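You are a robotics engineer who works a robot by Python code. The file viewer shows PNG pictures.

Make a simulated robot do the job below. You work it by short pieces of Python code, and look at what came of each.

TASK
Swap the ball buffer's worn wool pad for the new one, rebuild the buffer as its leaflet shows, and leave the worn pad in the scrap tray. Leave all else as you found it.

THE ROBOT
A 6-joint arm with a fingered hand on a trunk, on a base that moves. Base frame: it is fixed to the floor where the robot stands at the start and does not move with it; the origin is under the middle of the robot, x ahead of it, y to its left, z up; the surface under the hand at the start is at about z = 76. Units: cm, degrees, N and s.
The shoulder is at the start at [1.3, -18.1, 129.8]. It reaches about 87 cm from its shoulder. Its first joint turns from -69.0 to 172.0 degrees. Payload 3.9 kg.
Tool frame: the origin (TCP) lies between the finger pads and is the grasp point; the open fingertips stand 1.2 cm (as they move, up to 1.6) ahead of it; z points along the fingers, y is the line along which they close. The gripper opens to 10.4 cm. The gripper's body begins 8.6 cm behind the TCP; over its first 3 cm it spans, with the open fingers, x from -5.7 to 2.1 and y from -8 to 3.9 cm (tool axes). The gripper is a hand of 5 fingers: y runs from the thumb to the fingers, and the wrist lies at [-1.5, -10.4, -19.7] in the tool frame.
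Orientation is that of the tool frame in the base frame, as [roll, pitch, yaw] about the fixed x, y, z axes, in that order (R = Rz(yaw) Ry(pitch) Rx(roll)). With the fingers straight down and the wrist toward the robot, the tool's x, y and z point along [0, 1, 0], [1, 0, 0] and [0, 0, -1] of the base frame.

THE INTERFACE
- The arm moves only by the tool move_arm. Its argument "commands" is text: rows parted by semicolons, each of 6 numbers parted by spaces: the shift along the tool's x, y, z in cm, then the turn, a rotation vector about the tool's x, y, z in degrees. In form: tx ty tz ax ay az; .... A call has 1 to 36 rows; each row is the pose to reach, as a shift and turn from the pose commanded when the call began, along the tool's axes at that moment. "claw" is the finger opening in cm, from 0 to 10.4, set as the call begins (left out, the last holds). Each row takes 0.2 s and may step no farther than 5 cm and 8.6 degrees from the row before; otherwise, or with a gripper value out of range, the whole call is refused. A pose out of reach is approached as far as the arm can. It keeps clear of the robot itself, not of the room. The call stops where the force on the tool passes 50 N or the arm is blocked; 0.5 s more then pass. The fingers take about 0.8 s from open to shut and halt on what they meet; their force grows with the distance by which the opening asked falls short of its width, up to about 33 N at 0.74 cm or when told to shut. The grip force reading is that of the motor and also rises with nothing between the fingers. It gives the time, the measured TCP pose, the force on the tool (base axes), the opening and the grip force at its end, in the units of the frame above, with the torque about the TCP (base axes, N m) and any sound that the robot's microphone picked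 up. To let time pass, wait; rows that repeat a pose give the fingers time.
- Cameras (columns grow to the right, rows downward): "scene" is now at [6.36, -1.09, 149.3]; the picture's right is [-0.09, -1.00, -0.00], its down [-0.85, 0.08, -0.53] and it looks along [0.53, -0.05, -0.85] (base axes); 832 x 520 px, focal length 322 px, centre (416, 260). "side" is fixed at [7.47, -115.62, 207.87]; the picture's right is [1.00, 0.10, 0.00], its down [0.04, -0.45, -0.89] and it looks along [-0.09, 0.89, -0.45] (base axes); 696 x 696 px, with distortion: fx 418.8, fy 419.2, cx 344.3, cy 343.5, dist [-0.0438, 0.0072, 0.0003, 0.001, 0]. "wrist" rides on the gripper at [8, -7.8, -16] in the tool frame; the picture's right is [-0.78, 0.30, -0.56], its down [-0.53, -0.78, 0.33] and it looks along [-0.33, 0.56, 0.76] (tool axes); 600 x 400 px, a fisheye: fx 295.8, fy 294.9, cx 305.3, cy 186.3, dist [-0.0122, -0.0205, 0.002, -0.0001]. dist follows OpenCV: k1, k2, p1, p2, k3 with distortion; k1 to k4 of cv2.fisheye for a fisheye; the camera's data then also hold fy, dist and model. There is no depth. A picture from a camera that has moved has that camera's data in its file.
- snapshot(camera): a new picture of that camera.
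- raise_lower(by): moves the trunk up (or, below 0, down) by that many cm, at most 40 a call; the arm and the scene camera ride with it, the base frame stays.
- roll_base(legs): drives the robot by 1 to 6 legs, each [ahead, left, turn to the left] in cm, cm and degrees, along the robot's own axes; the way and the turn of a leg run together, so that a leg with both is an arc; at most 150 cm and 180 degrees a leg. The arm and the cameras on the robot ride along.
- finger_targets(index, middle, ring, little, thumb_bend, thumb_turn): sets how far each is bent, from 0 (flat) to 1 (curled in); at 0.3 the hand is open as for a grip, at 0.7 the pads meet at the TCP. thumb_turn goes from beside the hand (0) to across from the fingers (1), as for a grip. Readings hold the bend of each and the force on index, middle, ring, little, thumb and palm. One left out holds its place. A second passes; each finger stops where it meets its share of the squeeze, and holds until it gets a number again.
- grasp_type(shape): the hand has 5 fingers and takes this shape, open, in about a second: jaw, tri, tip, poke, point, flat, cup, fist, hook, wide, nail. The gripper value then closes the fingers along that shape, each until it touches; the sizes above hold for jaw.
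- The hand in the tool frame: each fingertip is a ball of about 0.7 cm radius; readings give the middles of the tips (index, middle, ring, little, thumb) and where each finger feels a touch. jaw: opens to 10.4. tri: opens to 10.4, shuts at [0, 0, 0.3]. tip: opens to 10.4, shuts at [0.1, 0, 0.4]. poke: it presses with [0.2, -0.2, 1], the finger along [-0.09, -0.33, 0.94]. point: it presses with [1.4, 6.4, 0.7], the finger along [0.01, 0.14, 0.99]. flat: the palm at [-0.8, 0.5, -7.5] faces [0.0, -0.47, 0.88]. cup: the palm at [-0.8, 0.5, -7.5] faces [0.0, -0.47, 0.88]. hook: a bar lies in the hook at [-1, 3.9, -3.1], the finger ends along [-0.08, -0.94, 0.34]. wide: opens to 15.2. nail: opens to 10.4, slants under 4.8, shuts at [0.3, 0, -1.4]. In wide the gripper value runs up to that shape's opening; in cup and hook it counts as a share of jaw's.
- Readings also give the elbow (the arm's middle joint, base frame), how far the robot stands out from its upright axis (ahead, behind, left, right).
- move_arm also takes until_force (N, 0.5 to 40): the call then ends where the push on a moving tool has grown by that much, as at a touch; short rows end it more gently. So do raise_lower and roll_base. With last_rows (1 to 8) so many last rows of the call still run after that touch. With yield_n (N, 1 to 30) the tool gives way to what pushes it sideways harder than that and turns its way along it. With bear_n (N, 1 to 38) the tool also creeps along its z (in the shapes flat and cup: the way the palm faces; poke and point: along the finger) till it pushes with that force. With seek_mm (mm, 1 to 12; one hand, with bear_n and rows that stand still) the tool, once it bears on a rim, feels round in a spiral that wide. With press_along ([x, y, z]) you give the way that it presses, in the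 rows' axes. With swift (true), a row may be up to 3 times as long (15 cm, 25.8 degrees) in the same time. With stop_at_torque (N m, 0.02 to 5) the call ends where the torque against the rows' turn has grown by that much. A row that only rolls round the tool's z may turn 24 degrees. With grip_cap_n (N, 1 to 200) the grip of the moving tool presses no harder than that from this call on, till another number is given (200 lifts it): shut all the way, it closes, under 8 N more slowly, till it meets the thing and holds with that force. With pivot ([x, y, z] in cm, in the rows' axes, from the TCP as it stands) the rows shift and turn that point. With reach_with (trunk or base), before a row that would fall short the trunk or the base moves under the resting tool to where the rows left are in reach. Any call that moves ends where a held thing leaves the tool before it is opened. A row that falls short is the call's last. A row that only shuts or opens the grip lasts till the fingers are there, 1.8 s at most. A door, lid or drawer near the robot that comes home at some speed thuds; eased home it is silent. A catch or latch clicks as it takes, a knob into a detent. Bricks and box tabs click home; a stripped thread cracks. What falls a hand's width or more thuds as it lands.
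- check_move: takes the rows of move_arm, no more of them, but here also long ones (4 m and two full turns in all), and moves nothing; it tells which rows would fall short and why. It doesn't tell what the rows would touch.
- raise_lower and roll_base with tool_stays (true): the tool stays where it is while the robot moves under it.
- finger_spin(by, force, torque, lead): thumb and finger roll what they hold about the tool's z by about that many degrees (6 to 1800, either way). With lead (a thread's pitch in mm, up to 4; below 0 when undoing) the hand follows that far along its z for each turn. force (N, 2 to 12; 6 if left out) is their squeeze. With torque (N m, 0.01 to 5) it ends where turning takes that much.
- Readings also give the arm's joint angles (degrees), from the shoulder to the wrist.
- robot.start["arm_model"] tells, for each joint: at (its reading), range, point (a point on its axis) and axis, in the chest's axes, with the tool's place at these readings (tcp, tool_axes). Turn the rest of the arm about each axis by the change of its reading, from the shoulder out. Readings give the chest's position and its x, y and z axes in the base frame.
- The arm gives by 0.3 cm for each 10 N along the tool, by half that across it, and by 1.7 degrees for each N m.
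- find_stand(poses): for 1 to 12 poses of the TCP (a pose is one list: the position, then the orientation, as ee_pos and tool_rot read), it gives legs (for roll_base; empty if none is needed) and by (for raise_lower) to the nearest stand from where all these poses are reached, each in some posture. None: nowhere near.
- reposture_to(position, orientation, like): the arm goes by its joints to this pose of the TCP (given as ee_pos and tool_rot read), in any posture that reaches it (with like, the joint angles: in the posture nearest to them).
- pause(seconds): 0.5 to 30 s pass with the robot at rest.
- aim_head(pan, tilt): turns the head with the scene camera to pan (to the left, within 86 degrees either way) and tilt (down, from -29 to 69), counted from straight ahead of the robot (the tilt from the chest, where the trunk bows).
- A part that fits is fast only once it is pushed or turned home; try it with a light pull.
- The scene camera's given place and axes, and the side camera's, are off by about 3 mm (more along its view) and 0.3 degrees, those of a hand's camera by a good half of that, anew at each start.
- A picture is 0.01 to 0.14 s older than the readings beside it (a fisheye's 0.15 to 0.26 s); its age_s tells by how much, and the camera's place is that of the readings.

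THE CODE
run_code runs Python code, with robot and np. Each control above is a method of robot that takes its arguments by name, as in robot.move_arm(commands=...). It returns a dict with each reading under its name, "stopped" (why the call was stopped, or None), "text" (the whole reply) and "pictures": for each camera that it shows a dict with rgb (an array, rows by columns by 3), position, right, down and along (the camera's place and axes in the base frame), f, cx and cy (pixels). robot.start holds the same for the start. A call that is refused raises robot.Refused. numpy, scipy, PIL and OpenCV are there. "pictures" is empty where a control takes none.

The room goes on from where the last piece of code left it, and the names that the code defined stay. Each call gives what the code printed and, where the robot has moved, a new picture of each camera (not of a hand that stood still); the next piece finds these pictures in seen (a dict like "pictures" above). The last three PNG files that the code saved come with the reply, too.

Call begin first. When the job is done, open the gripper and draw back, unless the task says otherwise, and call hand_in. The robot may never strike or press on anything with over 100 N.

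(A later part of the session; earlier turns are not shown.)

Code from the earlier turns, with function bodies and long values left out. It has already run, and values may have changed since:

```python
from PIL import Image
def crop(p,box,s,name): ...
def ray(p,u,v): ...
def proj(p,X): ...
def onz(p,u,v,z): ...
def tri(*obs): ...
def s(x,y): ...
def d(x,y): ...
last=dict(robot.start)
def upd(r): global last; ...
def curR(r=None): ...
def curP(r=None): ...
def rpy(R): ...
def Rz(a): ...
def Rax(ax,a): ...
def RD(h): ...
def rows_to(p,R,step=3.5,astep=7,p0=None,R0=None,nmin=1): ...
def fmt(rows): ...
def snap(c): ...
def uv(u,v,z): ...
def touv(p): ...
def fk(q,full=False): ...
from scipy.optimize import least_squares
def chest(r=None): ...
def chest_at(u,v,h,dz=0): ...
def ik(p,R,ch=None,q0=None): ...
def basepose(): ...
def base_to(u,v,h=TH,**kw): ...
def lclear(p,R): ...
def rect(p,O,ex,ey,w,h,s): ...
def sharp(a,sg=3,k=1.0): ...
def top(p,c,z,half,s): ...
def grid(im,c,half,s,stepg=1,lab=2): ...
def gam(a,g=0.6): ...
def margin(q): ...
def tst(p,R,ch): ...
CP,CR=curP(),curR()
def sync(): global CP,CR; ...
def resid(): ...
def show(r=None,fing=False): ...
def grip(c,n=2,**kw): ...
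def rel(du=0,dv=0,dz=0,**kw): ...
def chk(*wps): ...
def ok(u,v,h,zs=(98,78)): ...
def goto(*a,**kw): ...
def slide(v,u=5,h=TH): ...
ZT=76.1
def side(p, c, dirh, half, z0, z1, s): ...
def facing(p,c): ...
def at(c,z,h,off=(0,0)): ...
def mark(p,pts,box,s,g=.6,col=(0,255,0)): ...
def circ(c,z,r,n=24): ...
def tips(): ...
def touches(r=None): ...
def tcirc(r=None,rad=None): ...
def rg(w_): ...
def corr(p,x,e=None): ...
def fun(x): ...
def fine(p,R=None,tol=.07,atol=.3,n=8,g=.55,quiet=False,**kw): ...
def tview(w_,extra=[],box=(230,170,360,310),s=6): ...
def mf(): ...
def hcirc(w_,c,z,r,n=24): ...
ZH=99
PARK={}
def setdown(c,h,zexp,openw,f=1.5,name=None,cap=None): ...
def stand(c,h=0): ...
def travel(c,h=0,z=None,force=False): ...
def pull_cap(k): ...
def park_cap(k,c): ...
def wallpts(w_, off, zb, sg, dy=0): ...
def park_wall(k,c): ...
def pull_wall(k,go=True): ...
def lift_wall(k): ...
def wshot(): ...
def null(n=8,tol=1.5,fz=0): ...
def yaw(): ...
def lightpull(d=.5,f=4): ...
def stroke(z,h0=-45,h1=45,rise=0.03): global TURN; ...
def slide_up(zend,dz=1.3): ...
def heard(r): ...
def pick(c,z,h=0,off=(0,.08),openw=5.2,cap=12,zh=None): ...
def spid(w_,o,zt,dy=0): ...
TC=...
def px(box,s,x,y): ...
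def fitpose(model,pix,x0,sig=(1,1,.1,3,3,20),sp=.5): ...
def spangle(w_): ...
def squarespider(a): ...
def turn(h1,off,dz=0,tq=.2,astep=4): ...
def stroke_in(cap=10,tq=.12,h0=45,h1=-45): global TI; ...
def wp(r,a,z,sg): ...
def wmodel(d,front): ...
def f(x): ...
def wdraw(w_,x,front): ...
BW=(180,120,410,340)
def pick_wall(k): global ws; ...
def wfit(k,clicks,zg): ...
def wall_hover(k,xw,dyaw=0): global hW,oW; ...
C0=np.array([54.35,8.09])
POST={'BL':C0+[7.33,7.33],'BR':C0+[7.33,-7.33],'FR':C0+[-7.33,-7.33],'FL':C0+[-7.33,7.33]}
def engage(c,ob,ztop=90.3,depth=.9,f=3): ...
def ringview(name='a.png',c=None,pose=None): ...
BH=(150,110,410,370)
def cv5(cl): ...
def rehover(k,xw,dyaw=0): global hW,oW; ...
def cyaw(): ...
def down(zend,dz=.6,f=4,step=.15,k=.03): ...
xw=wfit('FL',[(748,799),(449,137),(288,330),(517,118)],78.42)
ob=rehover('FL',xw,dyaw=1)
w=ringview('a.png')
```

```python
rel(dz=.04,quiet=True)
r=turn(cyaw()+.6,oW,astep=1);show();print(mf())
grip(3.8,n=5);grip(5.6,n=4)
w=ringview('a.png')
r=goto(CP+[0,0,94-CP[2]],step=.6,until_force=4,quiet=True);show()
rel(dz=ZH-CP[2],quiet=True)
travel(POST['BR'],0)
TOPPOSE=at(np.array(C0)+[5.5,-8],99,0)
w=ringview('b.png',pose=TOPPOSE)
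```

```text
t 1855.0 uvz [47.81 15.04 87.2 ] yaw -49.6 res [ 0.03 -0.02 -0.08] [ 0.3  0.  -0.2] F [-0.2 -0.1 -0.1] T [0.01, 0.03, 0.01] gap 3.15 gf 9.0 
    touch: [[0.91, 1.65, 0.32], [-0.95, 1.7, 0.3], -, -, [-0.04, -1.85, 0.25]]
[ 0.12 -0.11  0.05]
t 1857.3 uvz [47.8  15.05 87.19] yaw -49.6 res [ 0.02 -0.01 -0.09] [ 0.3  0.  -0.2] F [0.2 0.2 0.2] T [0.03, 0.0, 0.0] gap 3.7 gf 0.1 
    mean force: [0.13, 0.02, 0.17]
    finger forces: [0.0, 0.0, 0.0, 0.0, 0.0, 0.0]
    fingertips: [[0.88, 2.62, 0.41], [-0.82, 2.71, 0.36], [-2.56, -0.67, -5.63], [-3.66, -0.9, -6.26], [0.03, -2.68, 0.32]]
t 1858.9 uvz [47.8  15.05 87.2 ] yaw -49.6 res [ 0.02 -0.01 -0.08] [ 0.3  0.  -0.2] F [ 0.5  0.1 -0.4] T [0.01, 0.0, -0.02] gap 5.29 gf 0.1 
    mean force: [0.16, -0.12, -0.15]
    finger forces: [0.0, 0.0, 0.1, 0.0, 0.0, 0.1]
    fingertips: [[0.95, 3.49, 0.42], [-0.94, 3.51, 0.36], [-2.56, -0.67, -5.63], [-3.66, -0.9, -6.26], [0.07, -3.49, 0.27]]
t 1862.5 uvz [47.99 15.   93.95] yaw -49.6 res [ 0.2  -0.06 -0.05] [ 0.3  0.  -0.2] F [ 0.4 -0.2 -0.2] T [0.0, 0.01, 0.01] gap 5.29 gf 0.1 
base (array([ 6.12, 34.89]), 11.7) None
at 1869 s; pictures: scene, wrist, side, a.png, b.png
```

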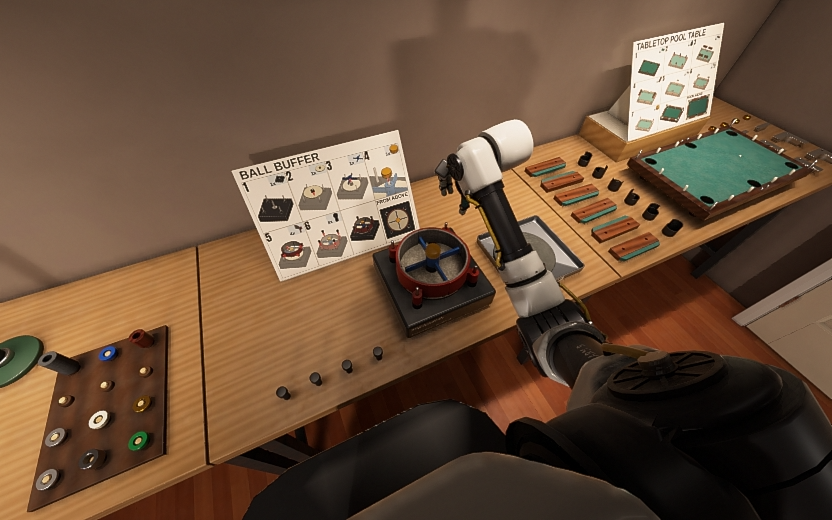

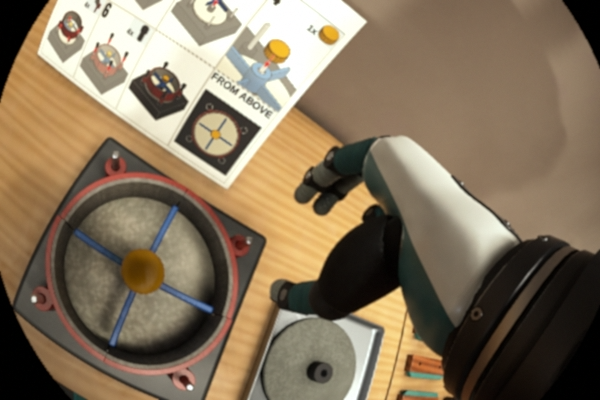

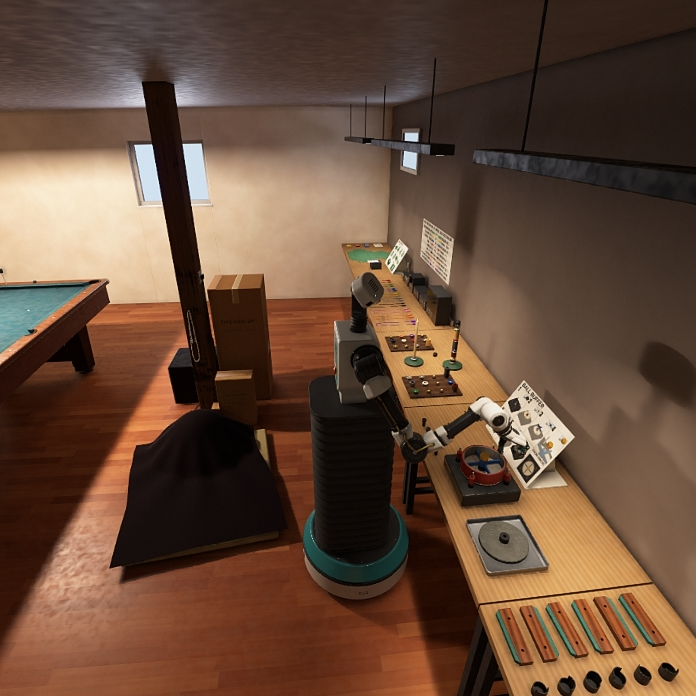

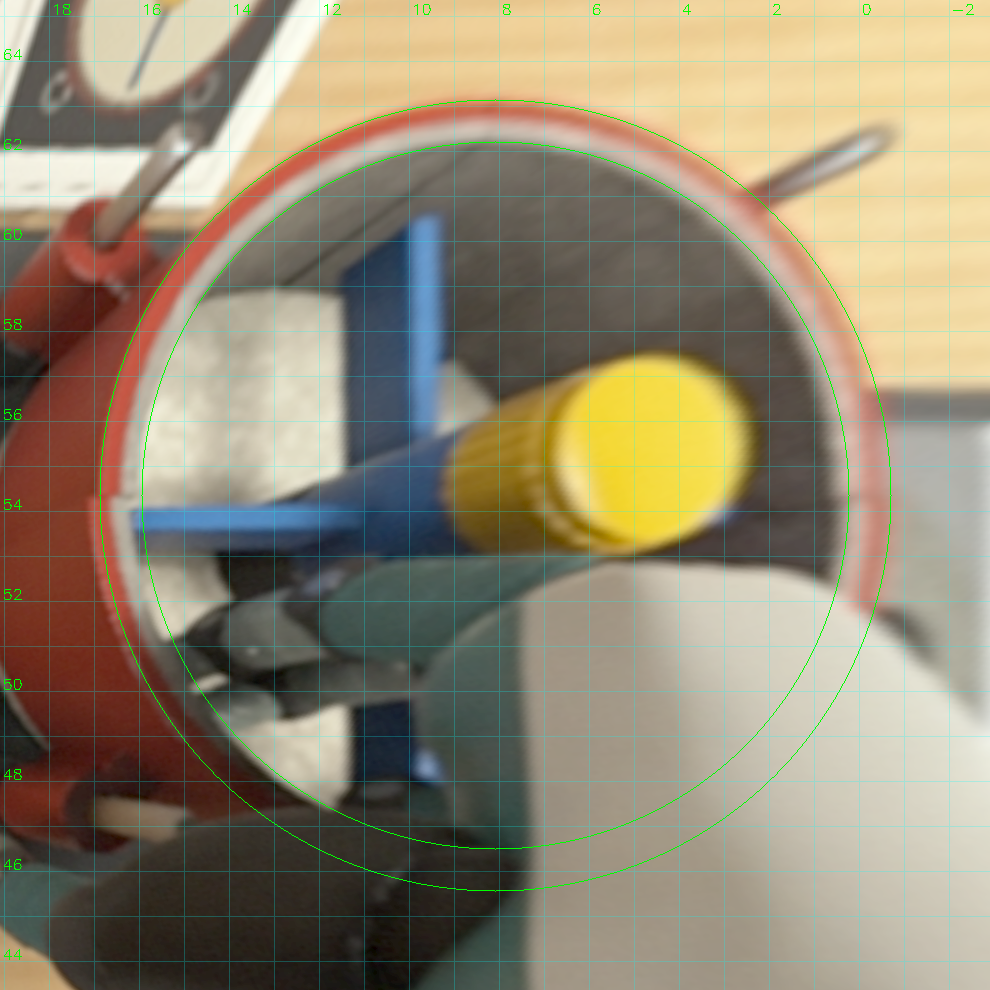

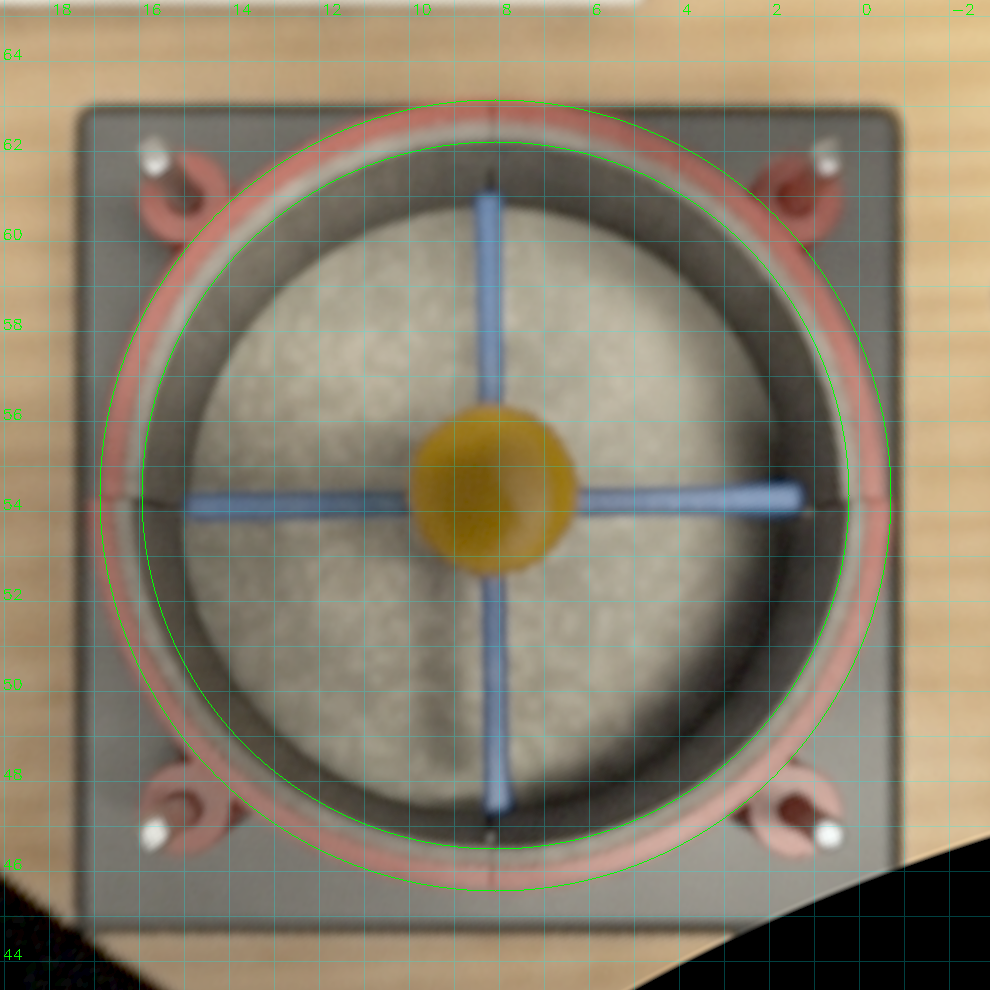

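```python
for k in ['cFL','cFR','cBL','cBR']:
    print(k,{a:(touv(b) if a=='P' else b) for a,b in PARK[k].items() if a not in('w','rgb') and not isinstance(b,dict)})
c=touv(PARK['cBR']['P'])[:2]
ws=pick(c,ZT+3.65,openw=3.8,cap=12,off=(0,0))
BC=(240,180,360,300)
Image.fromarray(np.hstack([mark(ws[1],[circ(c,ZT+4,1.0),circ(c,ZT,.7)],BC,6),mark(ws[3],[],BC,6)])).save('a.png')
```

```text
cFL {'P': array([41.47, 27.78, 79.75]), 'R': array([[-0.19,  0.98,  0.  ],
       [ 0.98,  0.19,  0.  ],
       [ 0.  ,  0.  , -1.  ]]), 'base': (array([ 4.86, 61.39]), 10.9), 'touch': [array([0.61, 0.84, 0.35]), array([-0.66,  1.  ,  0.44]), None, None, array([ 0.01, -0.99,  0.26])]}
cFR {'P': array([41.44, 35.05, 79.7 ]), 'R': array([[-0.2 ,  0.98, -0.  ],
       [ 0.98,  0.2 , -0.  ],
       [-0.  , -0.  , -1.  ]]), 'base': (array([ 0.3 , 69.17]), 10.5), 'touch': [array([0.46, 0.85, 0.42]), array([-0.72,  0.95,  0.4 ]), None, None, array([-0.07, -1.1 ,  0.3 ])]}
cBL {'P': array([41.58, 41.97, 79.72]), 'R': array([[-0.19,  0.98, -0.  ],
       [ 0.98,  0.19,  0.  ],
       [ 0.  , -0.  , -1.  ]]), 'base': (array([ 0.21, 75.73]), 9.8), 'touch': [array([0.43, 0.97, 0.36]), array([-0.68,  0.89,  0.28]), None, None, array([-0.05, -1.02,  0.29])]}
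cBR {'P': array([41.66, 49.07, 79.63]), 'R': array([[-0.19,  0.98, -0.  ],
       [ 0.98,  0.19,  0.  ],
       [ 0.  , -0.  , -1.  ]]), 'base': (array([-0.03, 83.58]), 10.9), 'touch': [array([0.48, 0.97, 0.4 ]), array([-0.72,  1.11,  0.44]), None, None, array([ 0.04, -1.03,  0.29])]}
base (array([ 0.96, 82.99]), 10.7) None
fine 3 err [-0.09 -0.1   0.12] [ 0.29  0.06 -0.1 ] at [41.56 48.96 83.37]
fine 5 err [-0.02  0.1   0.06] [-0.24 -0.35  0.3 ] at [41.63 49.16 79.81]
t 1888.3 uvz [41.64 49.15 79.82] yaw 0.3 res [ 0.02 -0.2   0.1 ] [-0.2 -0.3  0.2] F [ 0.1 -0.8  0.1] T [-0.01, -0.03, -0.02] gap 1.51 gf 11.6 
    mean force: [0.03, -0.21, 0.2]
    finger forces: [4.6, 6.0, 0.0, 0.1, 10.8, 0.0]
    fingertips: [[0.85, 1.25, 0.39], [-0.94, 1.48, 0.46], [-2.54, -0.45, -6.5], [-3.69, -0.64, -6.92], [0.02, -1.48, 0.22]]
    touch: [[0.55, 0.81, 0.42], [-0.67, 1.0, 0.28], -, -, [-0.12, -0.96, 0.35]]
[-0.05 -0.05 -0.08]
t 1891.4 uvz [41.67 49.17 82.93] yaw 0.4 res [ 0.05 -0.19  0.21] [-0.2 -0.3  0.3] F [ 0.4  0.  -1.1] T [0.02, -0.02, -0.01] gap 1.51 gf 12.0 
    finger forces: [4.6, 5.9, 0.0, 0.1, 10.9, 0.1]
    fingertips: [[0.85, 1.25, 0.39], [-0.94, 1.48, 0.46], [-2.54, -0.45, -6.5], [-3.69, -0.64, -6.92], [0.02, -1.48, 0.22]]
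    touch: [[0.51, 0.81, 0.42], [-0.68, 1.01, 0.24], -, -, [-0.14, -1.03, 0.27]]
[-0.14 -0.15  0.09]
grasp z 79.84292445325202
at 1893 s; pictures: scene, wrist, side, a.png
```

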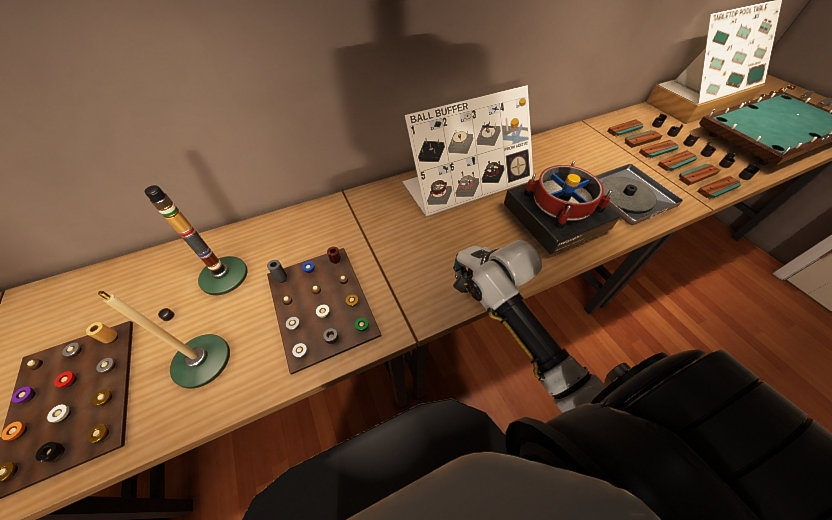

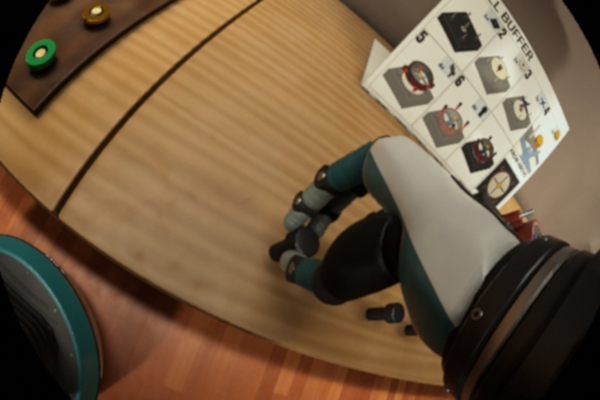

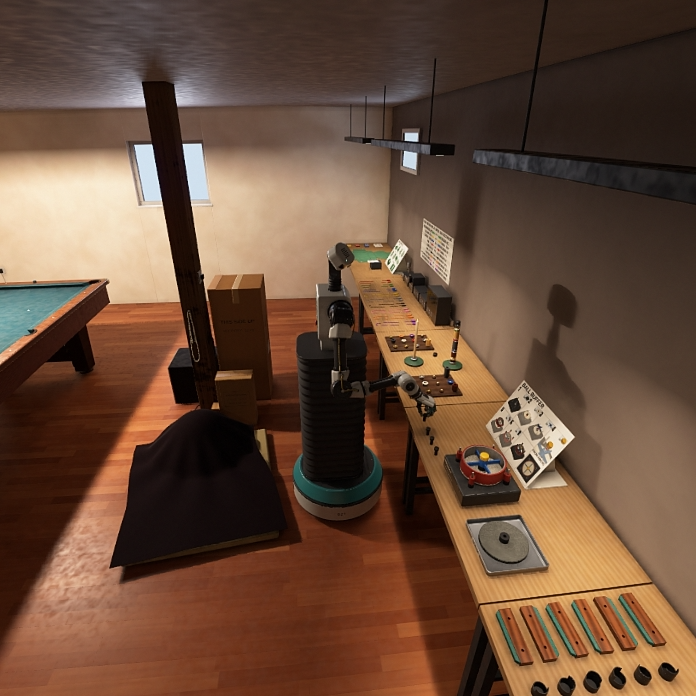

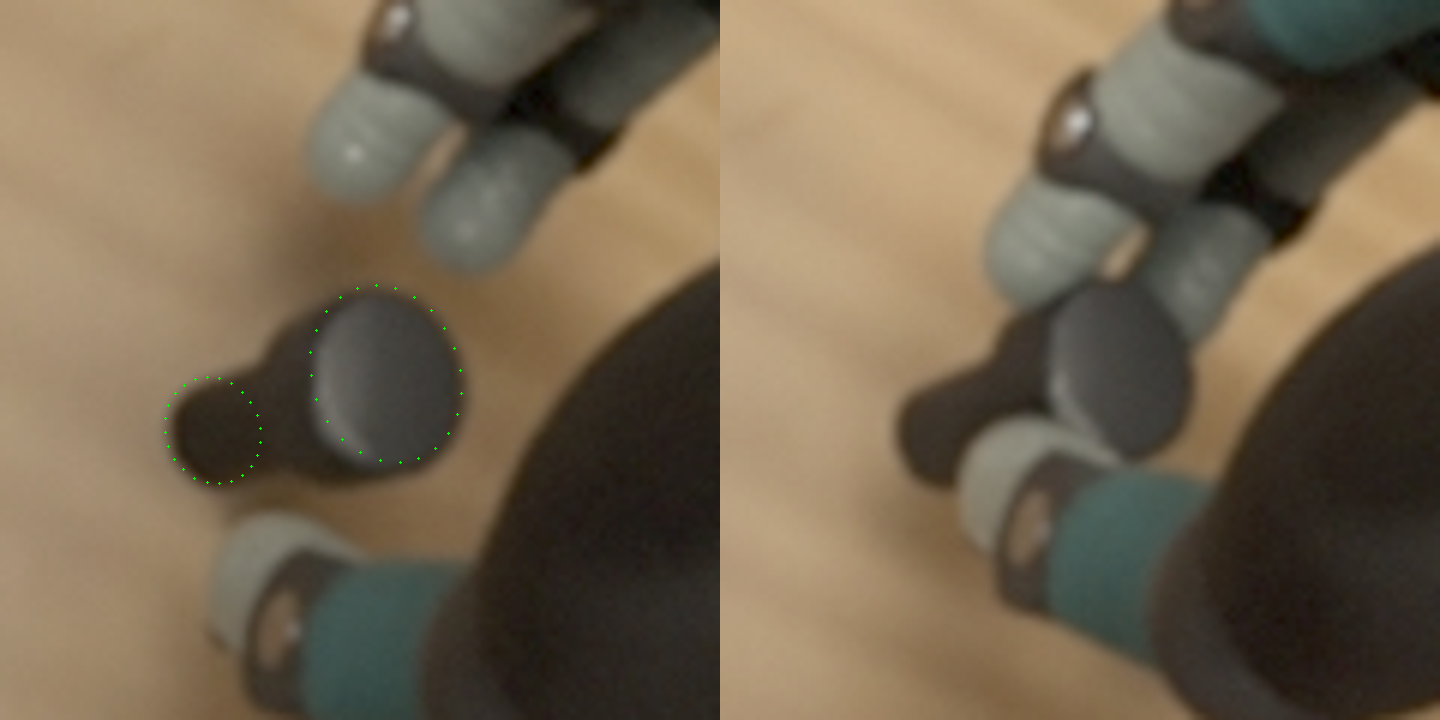

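```python
def capfit(topc,botc,zg,s=6):
    out=[]
    for q,z in ((topc,zg-ZT-4),(botc,zg-ZT)):
        pix=px(BC,s,*q)
        x=least_squares(lambda x:(proj(TC,np.array([[x[0],x[1],z]]))-pix).ravel(),[0,0]).x
        out.append(np.r_[x,z])
    print('top',out[0],'bottom',out[1],'tilt',np.degrees((out[1]-out[0])[:2]/4))
    return out
def capdraw(w,ot,ob): return [hcirc(w,ot[:2],ot[2],1.0),hcirc(w,ob[:2],ob[2],.7)]
def cap_hover(k,ob,h=0):
    rel(dz=90-CP[2],quiet=True)
    t=touv(CP);goto(uv(t[0],t[1],ZH),quiet=True)
    travel(POST[k],h)
    fine(*at(POST[k],90.3+ob[2]+.7,h,ob[:2]),tol=.07)
    w1=wshot();print('cap bottom',touv(w1['P']+w1['R']@ob),'post',POST[k])
    return w1
ot,ob=capfit((401,371),(223,433),79.83)
w=cap_hover('BR',ob)
Image.fromarray(np.hstack([mark(ws[3],capdraw(ws[3],ot,ob),BC,6),mark(w,capdraw(w,ot,ob)+[circ(POST['BR'],87.85,1.1),circ(POST['BR'],90.3,.35,12)],(220,190,340,310),6)])).save('a.png')
```

```text
top [-0.24  0.09 -0.27] bottom [-0.22 -0.    3.73] tilt [ 0.29 -1.28]
t 1894.6 uvz [41.77 48.76 98.99] yaw 0.3 res [ 0.15 -0.59 -0.01] [ 0.2 -0.2  0.2] F [-0.1 -0.2 -0.9] T [-0.01, -0.01, -0.01] gap 1.51 gf 11.9 
    touch: [[0.5, 0.75, 0.43], [-0.76, 0.97, 0.3], -, -, [-0.09, -1.01, 0.29]]
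base (array([ 5.88, 36.08]), 11.0) None
fine 7 err [-0.18 -0.1   0.08] [-0.1  -0.02  0.1 ] at [61.5   0.89 94.81]
cap bottom [61.5   0.67 91.07] post [61.68  0.76]
at 1907 s; pictures: scene, wrist, side, a.png
```

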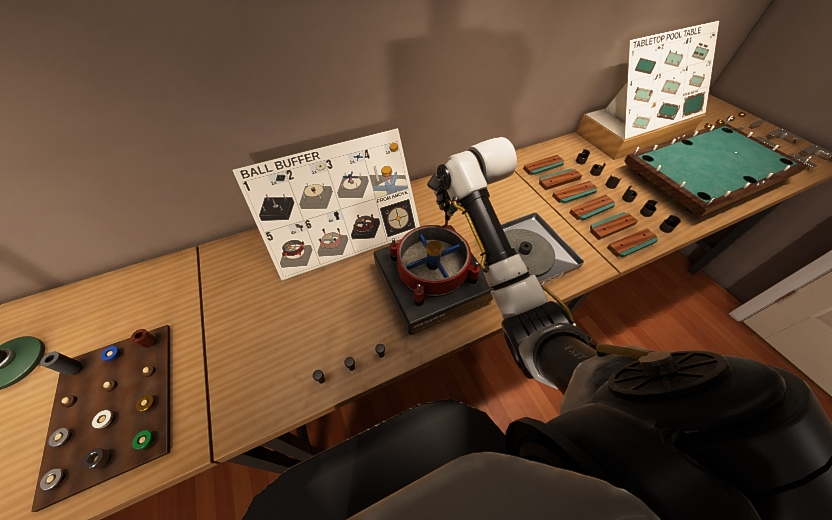

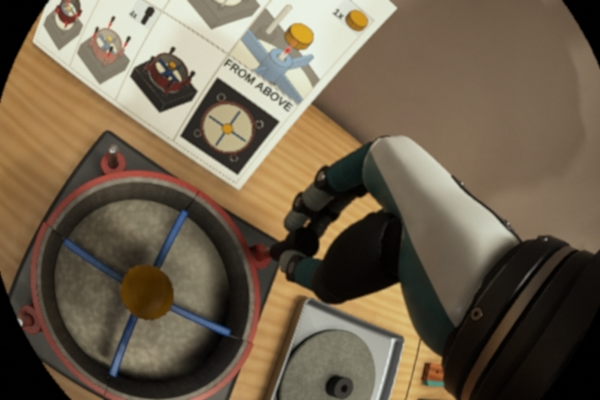

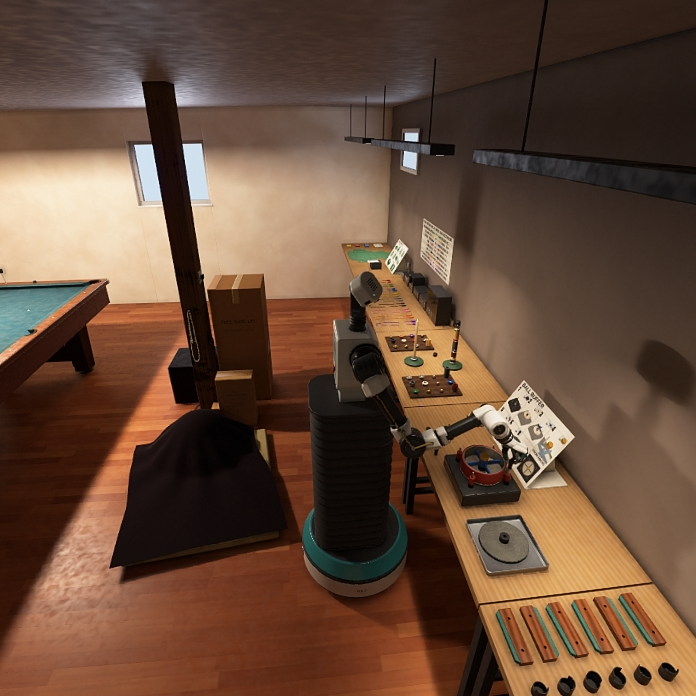

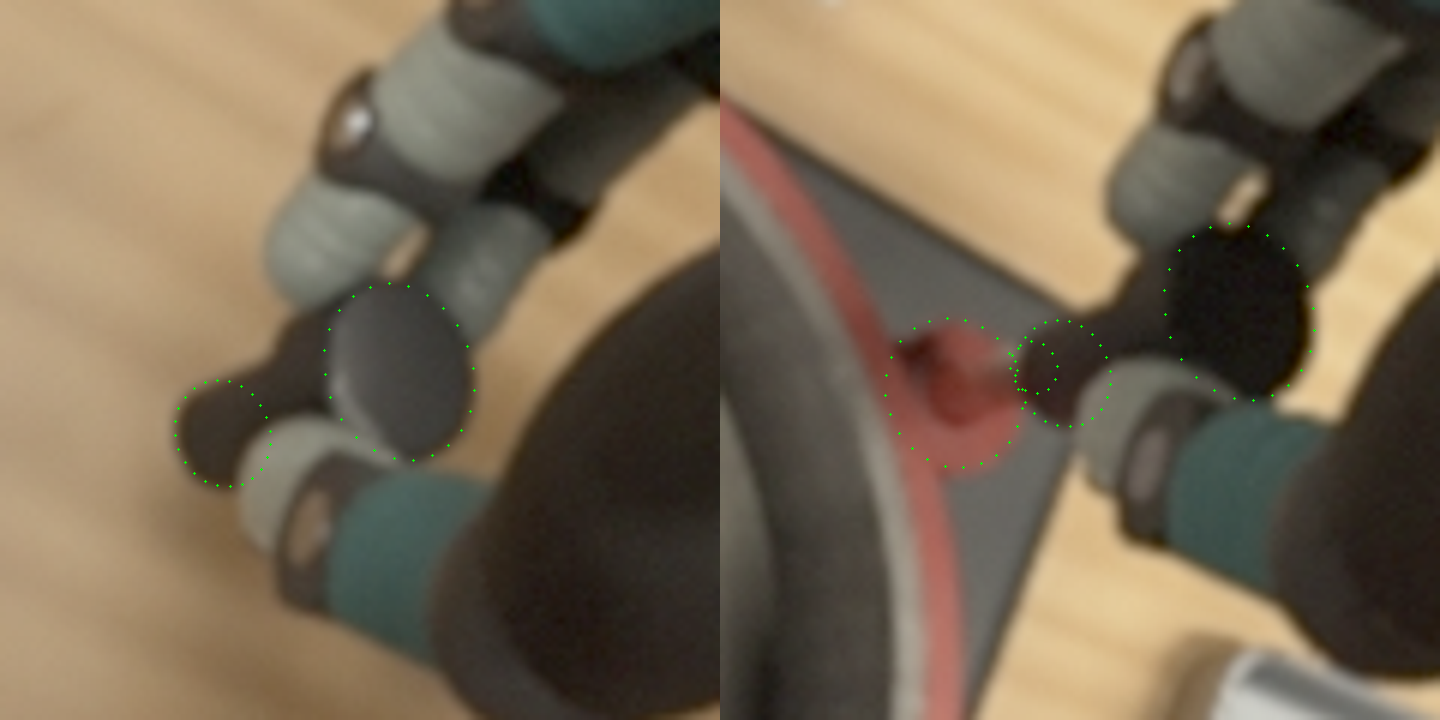

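```python
BC2=(220,190,340,310)
okk=engage(np.array(POST['BR'])+[-.03,-.03],ob,f=2.5);print(okk)
w=wshot()
Image.fromarray(mark(w,capdraw(w,ot,ob)+[circ(POST['BR'],87.85,1.1)],BC2,7)).save('a.png');show()
```

```text
[61.7   0.75 90.78] [ 0.05 -0.28  0.02]  
[61.62  0.91 90.47] [-0.2   0.14 -0.49]  
[61.75  0.62 90.37] [ 0.19 -0.03 -0.04]  
[61.74  0.84 90.19] [-0.18 -0.17 -0.28]  
[61.61  0.74 89.98] [0.68 0.39 0.36]  
[61.58  0.66 89.77] [1.33 0.5  0.63]  
[61.71  0.77 89.7 ] [-0.79  0.4   0.08]  
[61.62  0.63 89.54] [-0.41  0.49 -0.2 ]  
[61.73  0.75 89.22] [-0.63  0.74  0.19]  
True
t 1922.3 uvz [61.74  0.97 92.95] yaw -0.0 res [-0.01 -0.05 -0.21] [-0.2  0.1 -0.1] F [-0.4 -0.4  0.1] T [-0.03, -0.01, 0.0] gap 1.44 gf 11.3 
    mean force: [-0.81, -0.21, -0.1]
    touch: [[0.53, 0.8, 0.4], [-0.8, 1.05, 0.24], -, -, [-0.08, -1.05, 0.34]]
at 1922 s; pictures: scene, wrist, side, a.png
```

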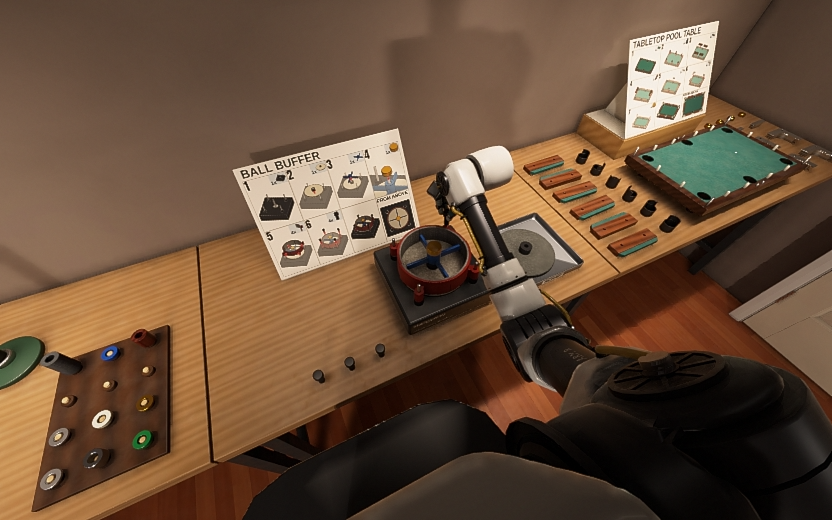

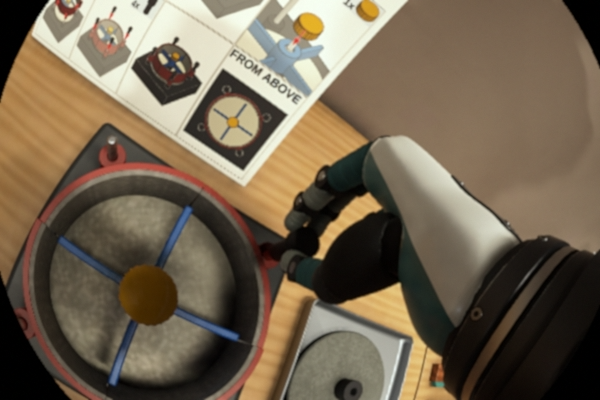

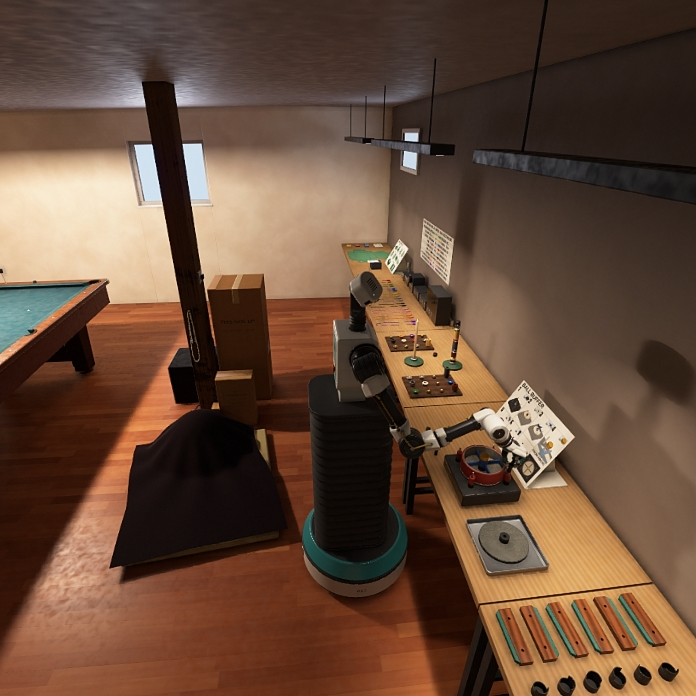

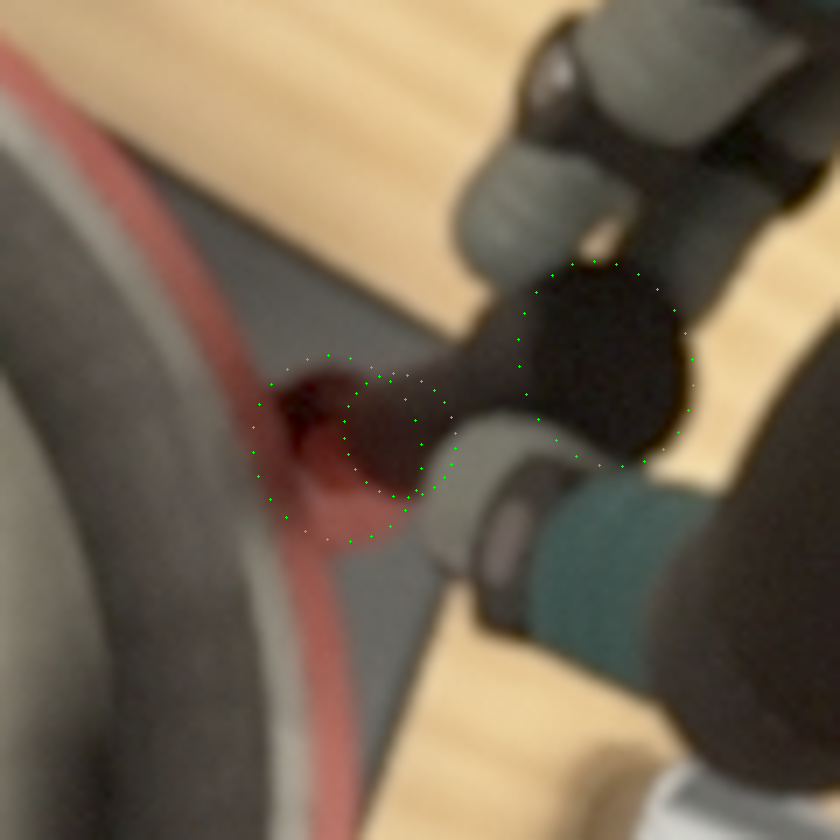

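```python
def pushhome(ob,fmax=16,dz=.15):
    for i in range(40):
        r=rel(dz=-dz,step=.15,quiet=True);hh=heard(r);F=mf();hh+=heard(last)
        b=touv(curP()+curR()@ob)
        print(b,F,'gf',last['grip_force'] if 'grip_force' in last else '',hh or '')
        if np.hypot(*F[:2])>1.5: rel(du=np.clip(F[0]*.025,-.12,.12),dv=np.clip(F[1]*.025,-.12,.12),quiet=True)
        if F[2]>fmax or b[2]<87.3: break
grip(0,n=4,grip_cap_n=22)
print(down(87.85+ob[2]-.1,dz=.4,f=3,step=.15))
pushhome(ob,fmax=14)
w=wshot()
Image.fromarray(mark(w,[circ(POST['BR'],91.85,1.0),circ(POST['BR'],87.85,1.1),circ(POST['BR'],87.85,.7)],BC2,7)).save('a.png');show()
```

```text
t 1923.4 uvz [61.75  0.97 92.96] yaw -0.0 res [-0.   -0.06 -0.2 ] [-0.2  0.1 -0.1] F [-1.1 -0.9  0.5] T [0.02, 0.01, 0.0] gap 1.16 gf 21.3 
    mean force: [-1.28, -0.05, 0.14]
    finger forces: [10.9, 13.9, 0.1, 0.0, 20.6, 0.0]
    fingertips: [[0.83, 1.13, 0.39], [-0.74, 1.6, 0.46], [-2.49, -0.36, -6.59], [-3.69, -0.64, -6.92], [-0.03, -1.47, 0.19]]
    touch: [[0.56, 0.88, 0.41], [-0.6, 1.25, 0.43], -, -, [0.04, -0.87, 0.24]]
[61.69  1.05 92.54] [ 0.31 -0.28  1.86] [ 0.02 -0.05  0.  ]  
[61.79  1.   92.31] [-1.46 -1.15 -1.22] [-0.02 -0.02  0.01] STOP 
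True
[61.78  0.79 88.6 ] [-0.79 -0.89 -0.06] gf  
[61.78  0.75 88.56] [0.13 0.32 1.29] gf  
[61.67  0.79 88.32] [-0.07  0.74  1.05] gf  
[61.65  0.56 88.23] [-0.17  1.51  1.93] gf  
[61.55  0.83 87.84] [0.8  0.65 0.77] gf  
[61.65  0.78 87.82] [ 1.13 -0.04  1.41] gf  
[61.66  0.78 87.8 ] [0.3  1.7  3.38] gf  
[61.62  0.94 87.78] [1.04 1.42 4.83] gf  
[61.67  0.96 87.75] [-0.73  1.71  8.11] gf  
t 1941.1 uvz [61.65  1.18 91.46] yaw 0.1 res [-0.09  0.06  0.65] [ 0.2 -0.3  0.1] F [-1.2  1.6  8.9] T [0.05, -0.03, 0.0] gap 1.19 gf 21.9 
    touch: [[0.49, 0.66, 0.41], [-0.78, 1.0, 0.34], -, -, [0.0, -0.96, 0.31]]
    heard: snap
[61.65  0.97 87.73] [-0.35  1.19  9.55] gf  ['heard: snap']
t 1942.2 uvz [61.62  1.15 91.6 ] yaw 0.1 res [-0.12  0.03  0.94] [ 0.2 -0.4  0.1] F [ 0.3  0.3 10.4] T [0.02, -0.04, 0.0] gap 1.19 gf 21.9 
    touch: [[0.46, 0.66, 0.37], [-0.72, 1.1, 0.33], -, -, [-0.02, -1.02, 0.26]]
[61.62  0.93 87.87] [-0.16  1.46 10.21] gf  
t 1943.5 uvz [61.65  1.11 91.57] yaw 0.1 res [-0.1  -0.01  1.06] [ 0.3 -0.5  0.1] F [ 0.2 -0.5 12.9] T [0.0, -0.03, 0.01] gap 1.21 gf 21.9 
    touch: [[0.55, 0.6, 0.36], [-0.67, 1.04, 0.26], -, -, [-0.09, -1.15, 0.33]]
[61.68  0.91 87.83] [-0.23 -0.23 13.16] gf  
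t 1944.6 uvz [61.68  0.98 91.44] yaw -0.0 res [-0.06 -0.14  1.08] [ 0.2 -0.6 -0. ] F [-0.5 -0.2 15. ] T [-0.05, 0.03, -0.01] gap 1.2 gf 22.2 
    touch: [[0.5, 0.59, 0.41], [-0.78, 0.99, 0.27], -, -, [-0.07, -1.12, 0.38]]
[61.72  0.78 87.71] [-0.52 -0.41 14.74] gf  
t 1945.7 uvz [61.69  0.99 91.44] yaw 0.1 res [-0.05 -0.13  1.08] [ 0.2 -0.6  0.1] F [-1.2 -1.4 15.1] T [-0.04, 0.02, 0.02] gap 1.2 gf 22.0 
    mean force: [-0.93, -0.62, 14.52]
    touch: [[0.53, 0.64, 0.39], [-0.66, 0.98, 0.32], -, -, [-0.06, -1.11, 0.27]]
at 1946 s; pictures: scene, wrist, side, a.png
```

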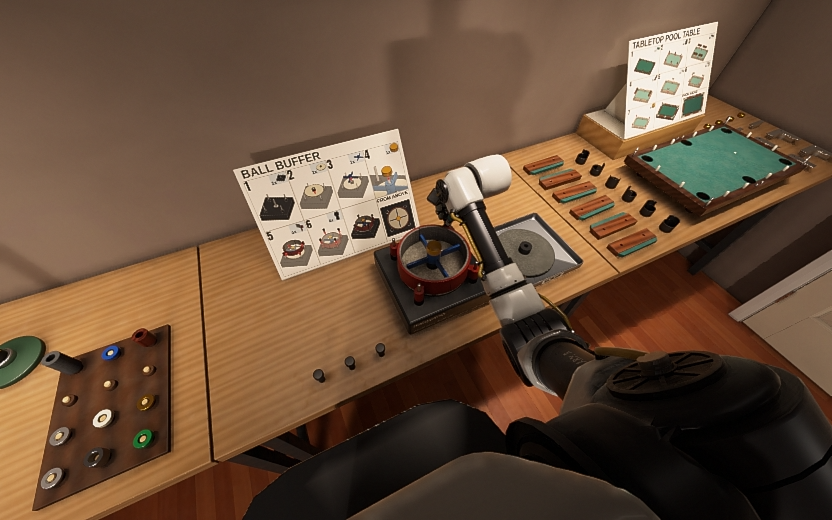

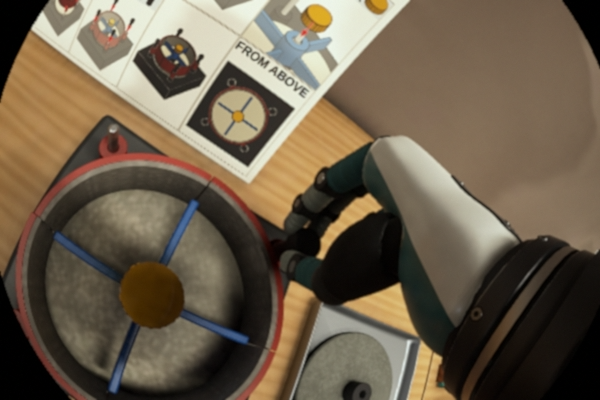

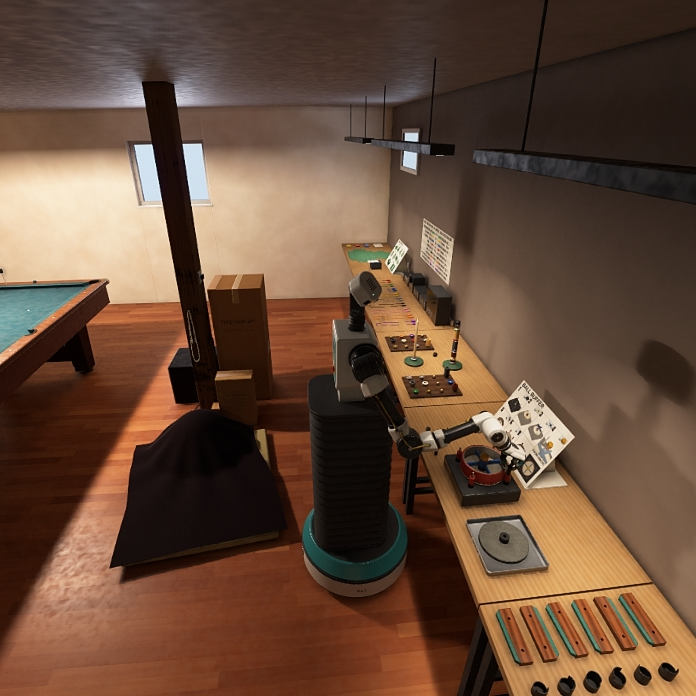

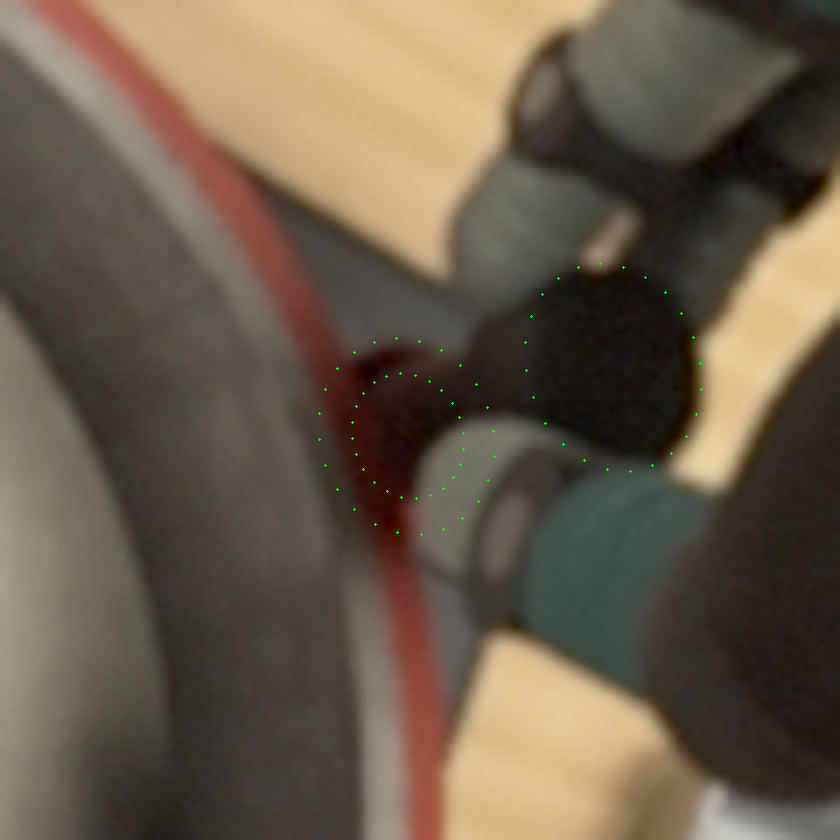

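```python
def unload(fz=0,tol=1.0):
    for i in range(12):
        F=mf();e=F[2]-fz
        if abs(e)<tol and np.hypot(*F[:2])<1.6: break
        r=rel(du=np.clip(F[0]*.025,-.1,.1),dv=np.clip(F[1]*.025,-.1,.1),dz=float(np.clip(e*.04,-.3,.4)),step=.2,quiet=True)
        if heard(r): print('  !!',heard(r))
    print('  at',touv(curP()),'F',F);return F
def captest():
    unload(0)
    z0=curP()[2]
    for i in range(6):
        r=rel(dz=.07,quiet=True);hh=heard(r);F=mf();hh+=heard(last)
        print('  pull dz %.2f'%(curP()[2]-z0),F,hh or '')
        if F[2]<-2.3: break
    held=F[2]<-2.3
    unload(0.5)
    return held
def caprelease():
    grip(3.8,n=5)
    r=goto(CP+[0,0,95-CP[2]],step=.6,until_force=4,quiet=True);print('lift',r['stopped'],heard(r))
    assert not r['stopped']
    rel(dz=ZH-CP[2],quiet=True)
held=captest();print('held',held)
if held:
    caprelease()
    w=ringview('a.png',pose=TOPPOSE)
```

```text
t 1947.2 uvz [61.69  0.97 91.47] yaw 0.1 res [-0.03 -0.14  0.71] [ 0.4 -0.2  0.1] F [-1.7  1.2  9.7] T [0.01, 0.01, 0.02] gap 1.2 gf 22.3 
    touch: [[0.51, 0.62, 0.45], [-0.71, 0.98, 0.31], -, -, [0.0, -1.07, 0.32]]
  at [61.65  1.12 91.55] F [ 0.26 -1.46  0.57]
  pull dz 0.02 [-1.49 -1.4  -2.03] 
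  pull dz 0.02 [-1.12  0.12 -3.  ] 
  at [61.66  1.22 91.52] F [-0.07  0.84 -0.12]
held True
t 1966.1 uvz [61.68  1.24 91.53] yaw 0.1 res [-0.18 -0.14  0.13] [0.3 0.3 0.1] F [-0.  -0.6 -0.3] T [0.01, -0.02, -0.02] gap 3.91 gf 0.2 
    mean force: [-0.16, 0.08, 0.0]
    finger forces: [0.1, 0.0, 0.0, 0.1, 0.1, 0.0]
    fingertips: [[0.8, 2.6, 0.37], [-0.92, 2.59, 0.27], [-2.45, -0.73, -5.64], [-3.69, -0.91, -6.15], [0.03, -2.67, 0.33]]
lift None []
at 1970 s; pictures: scene, wrist, side, a.png
```

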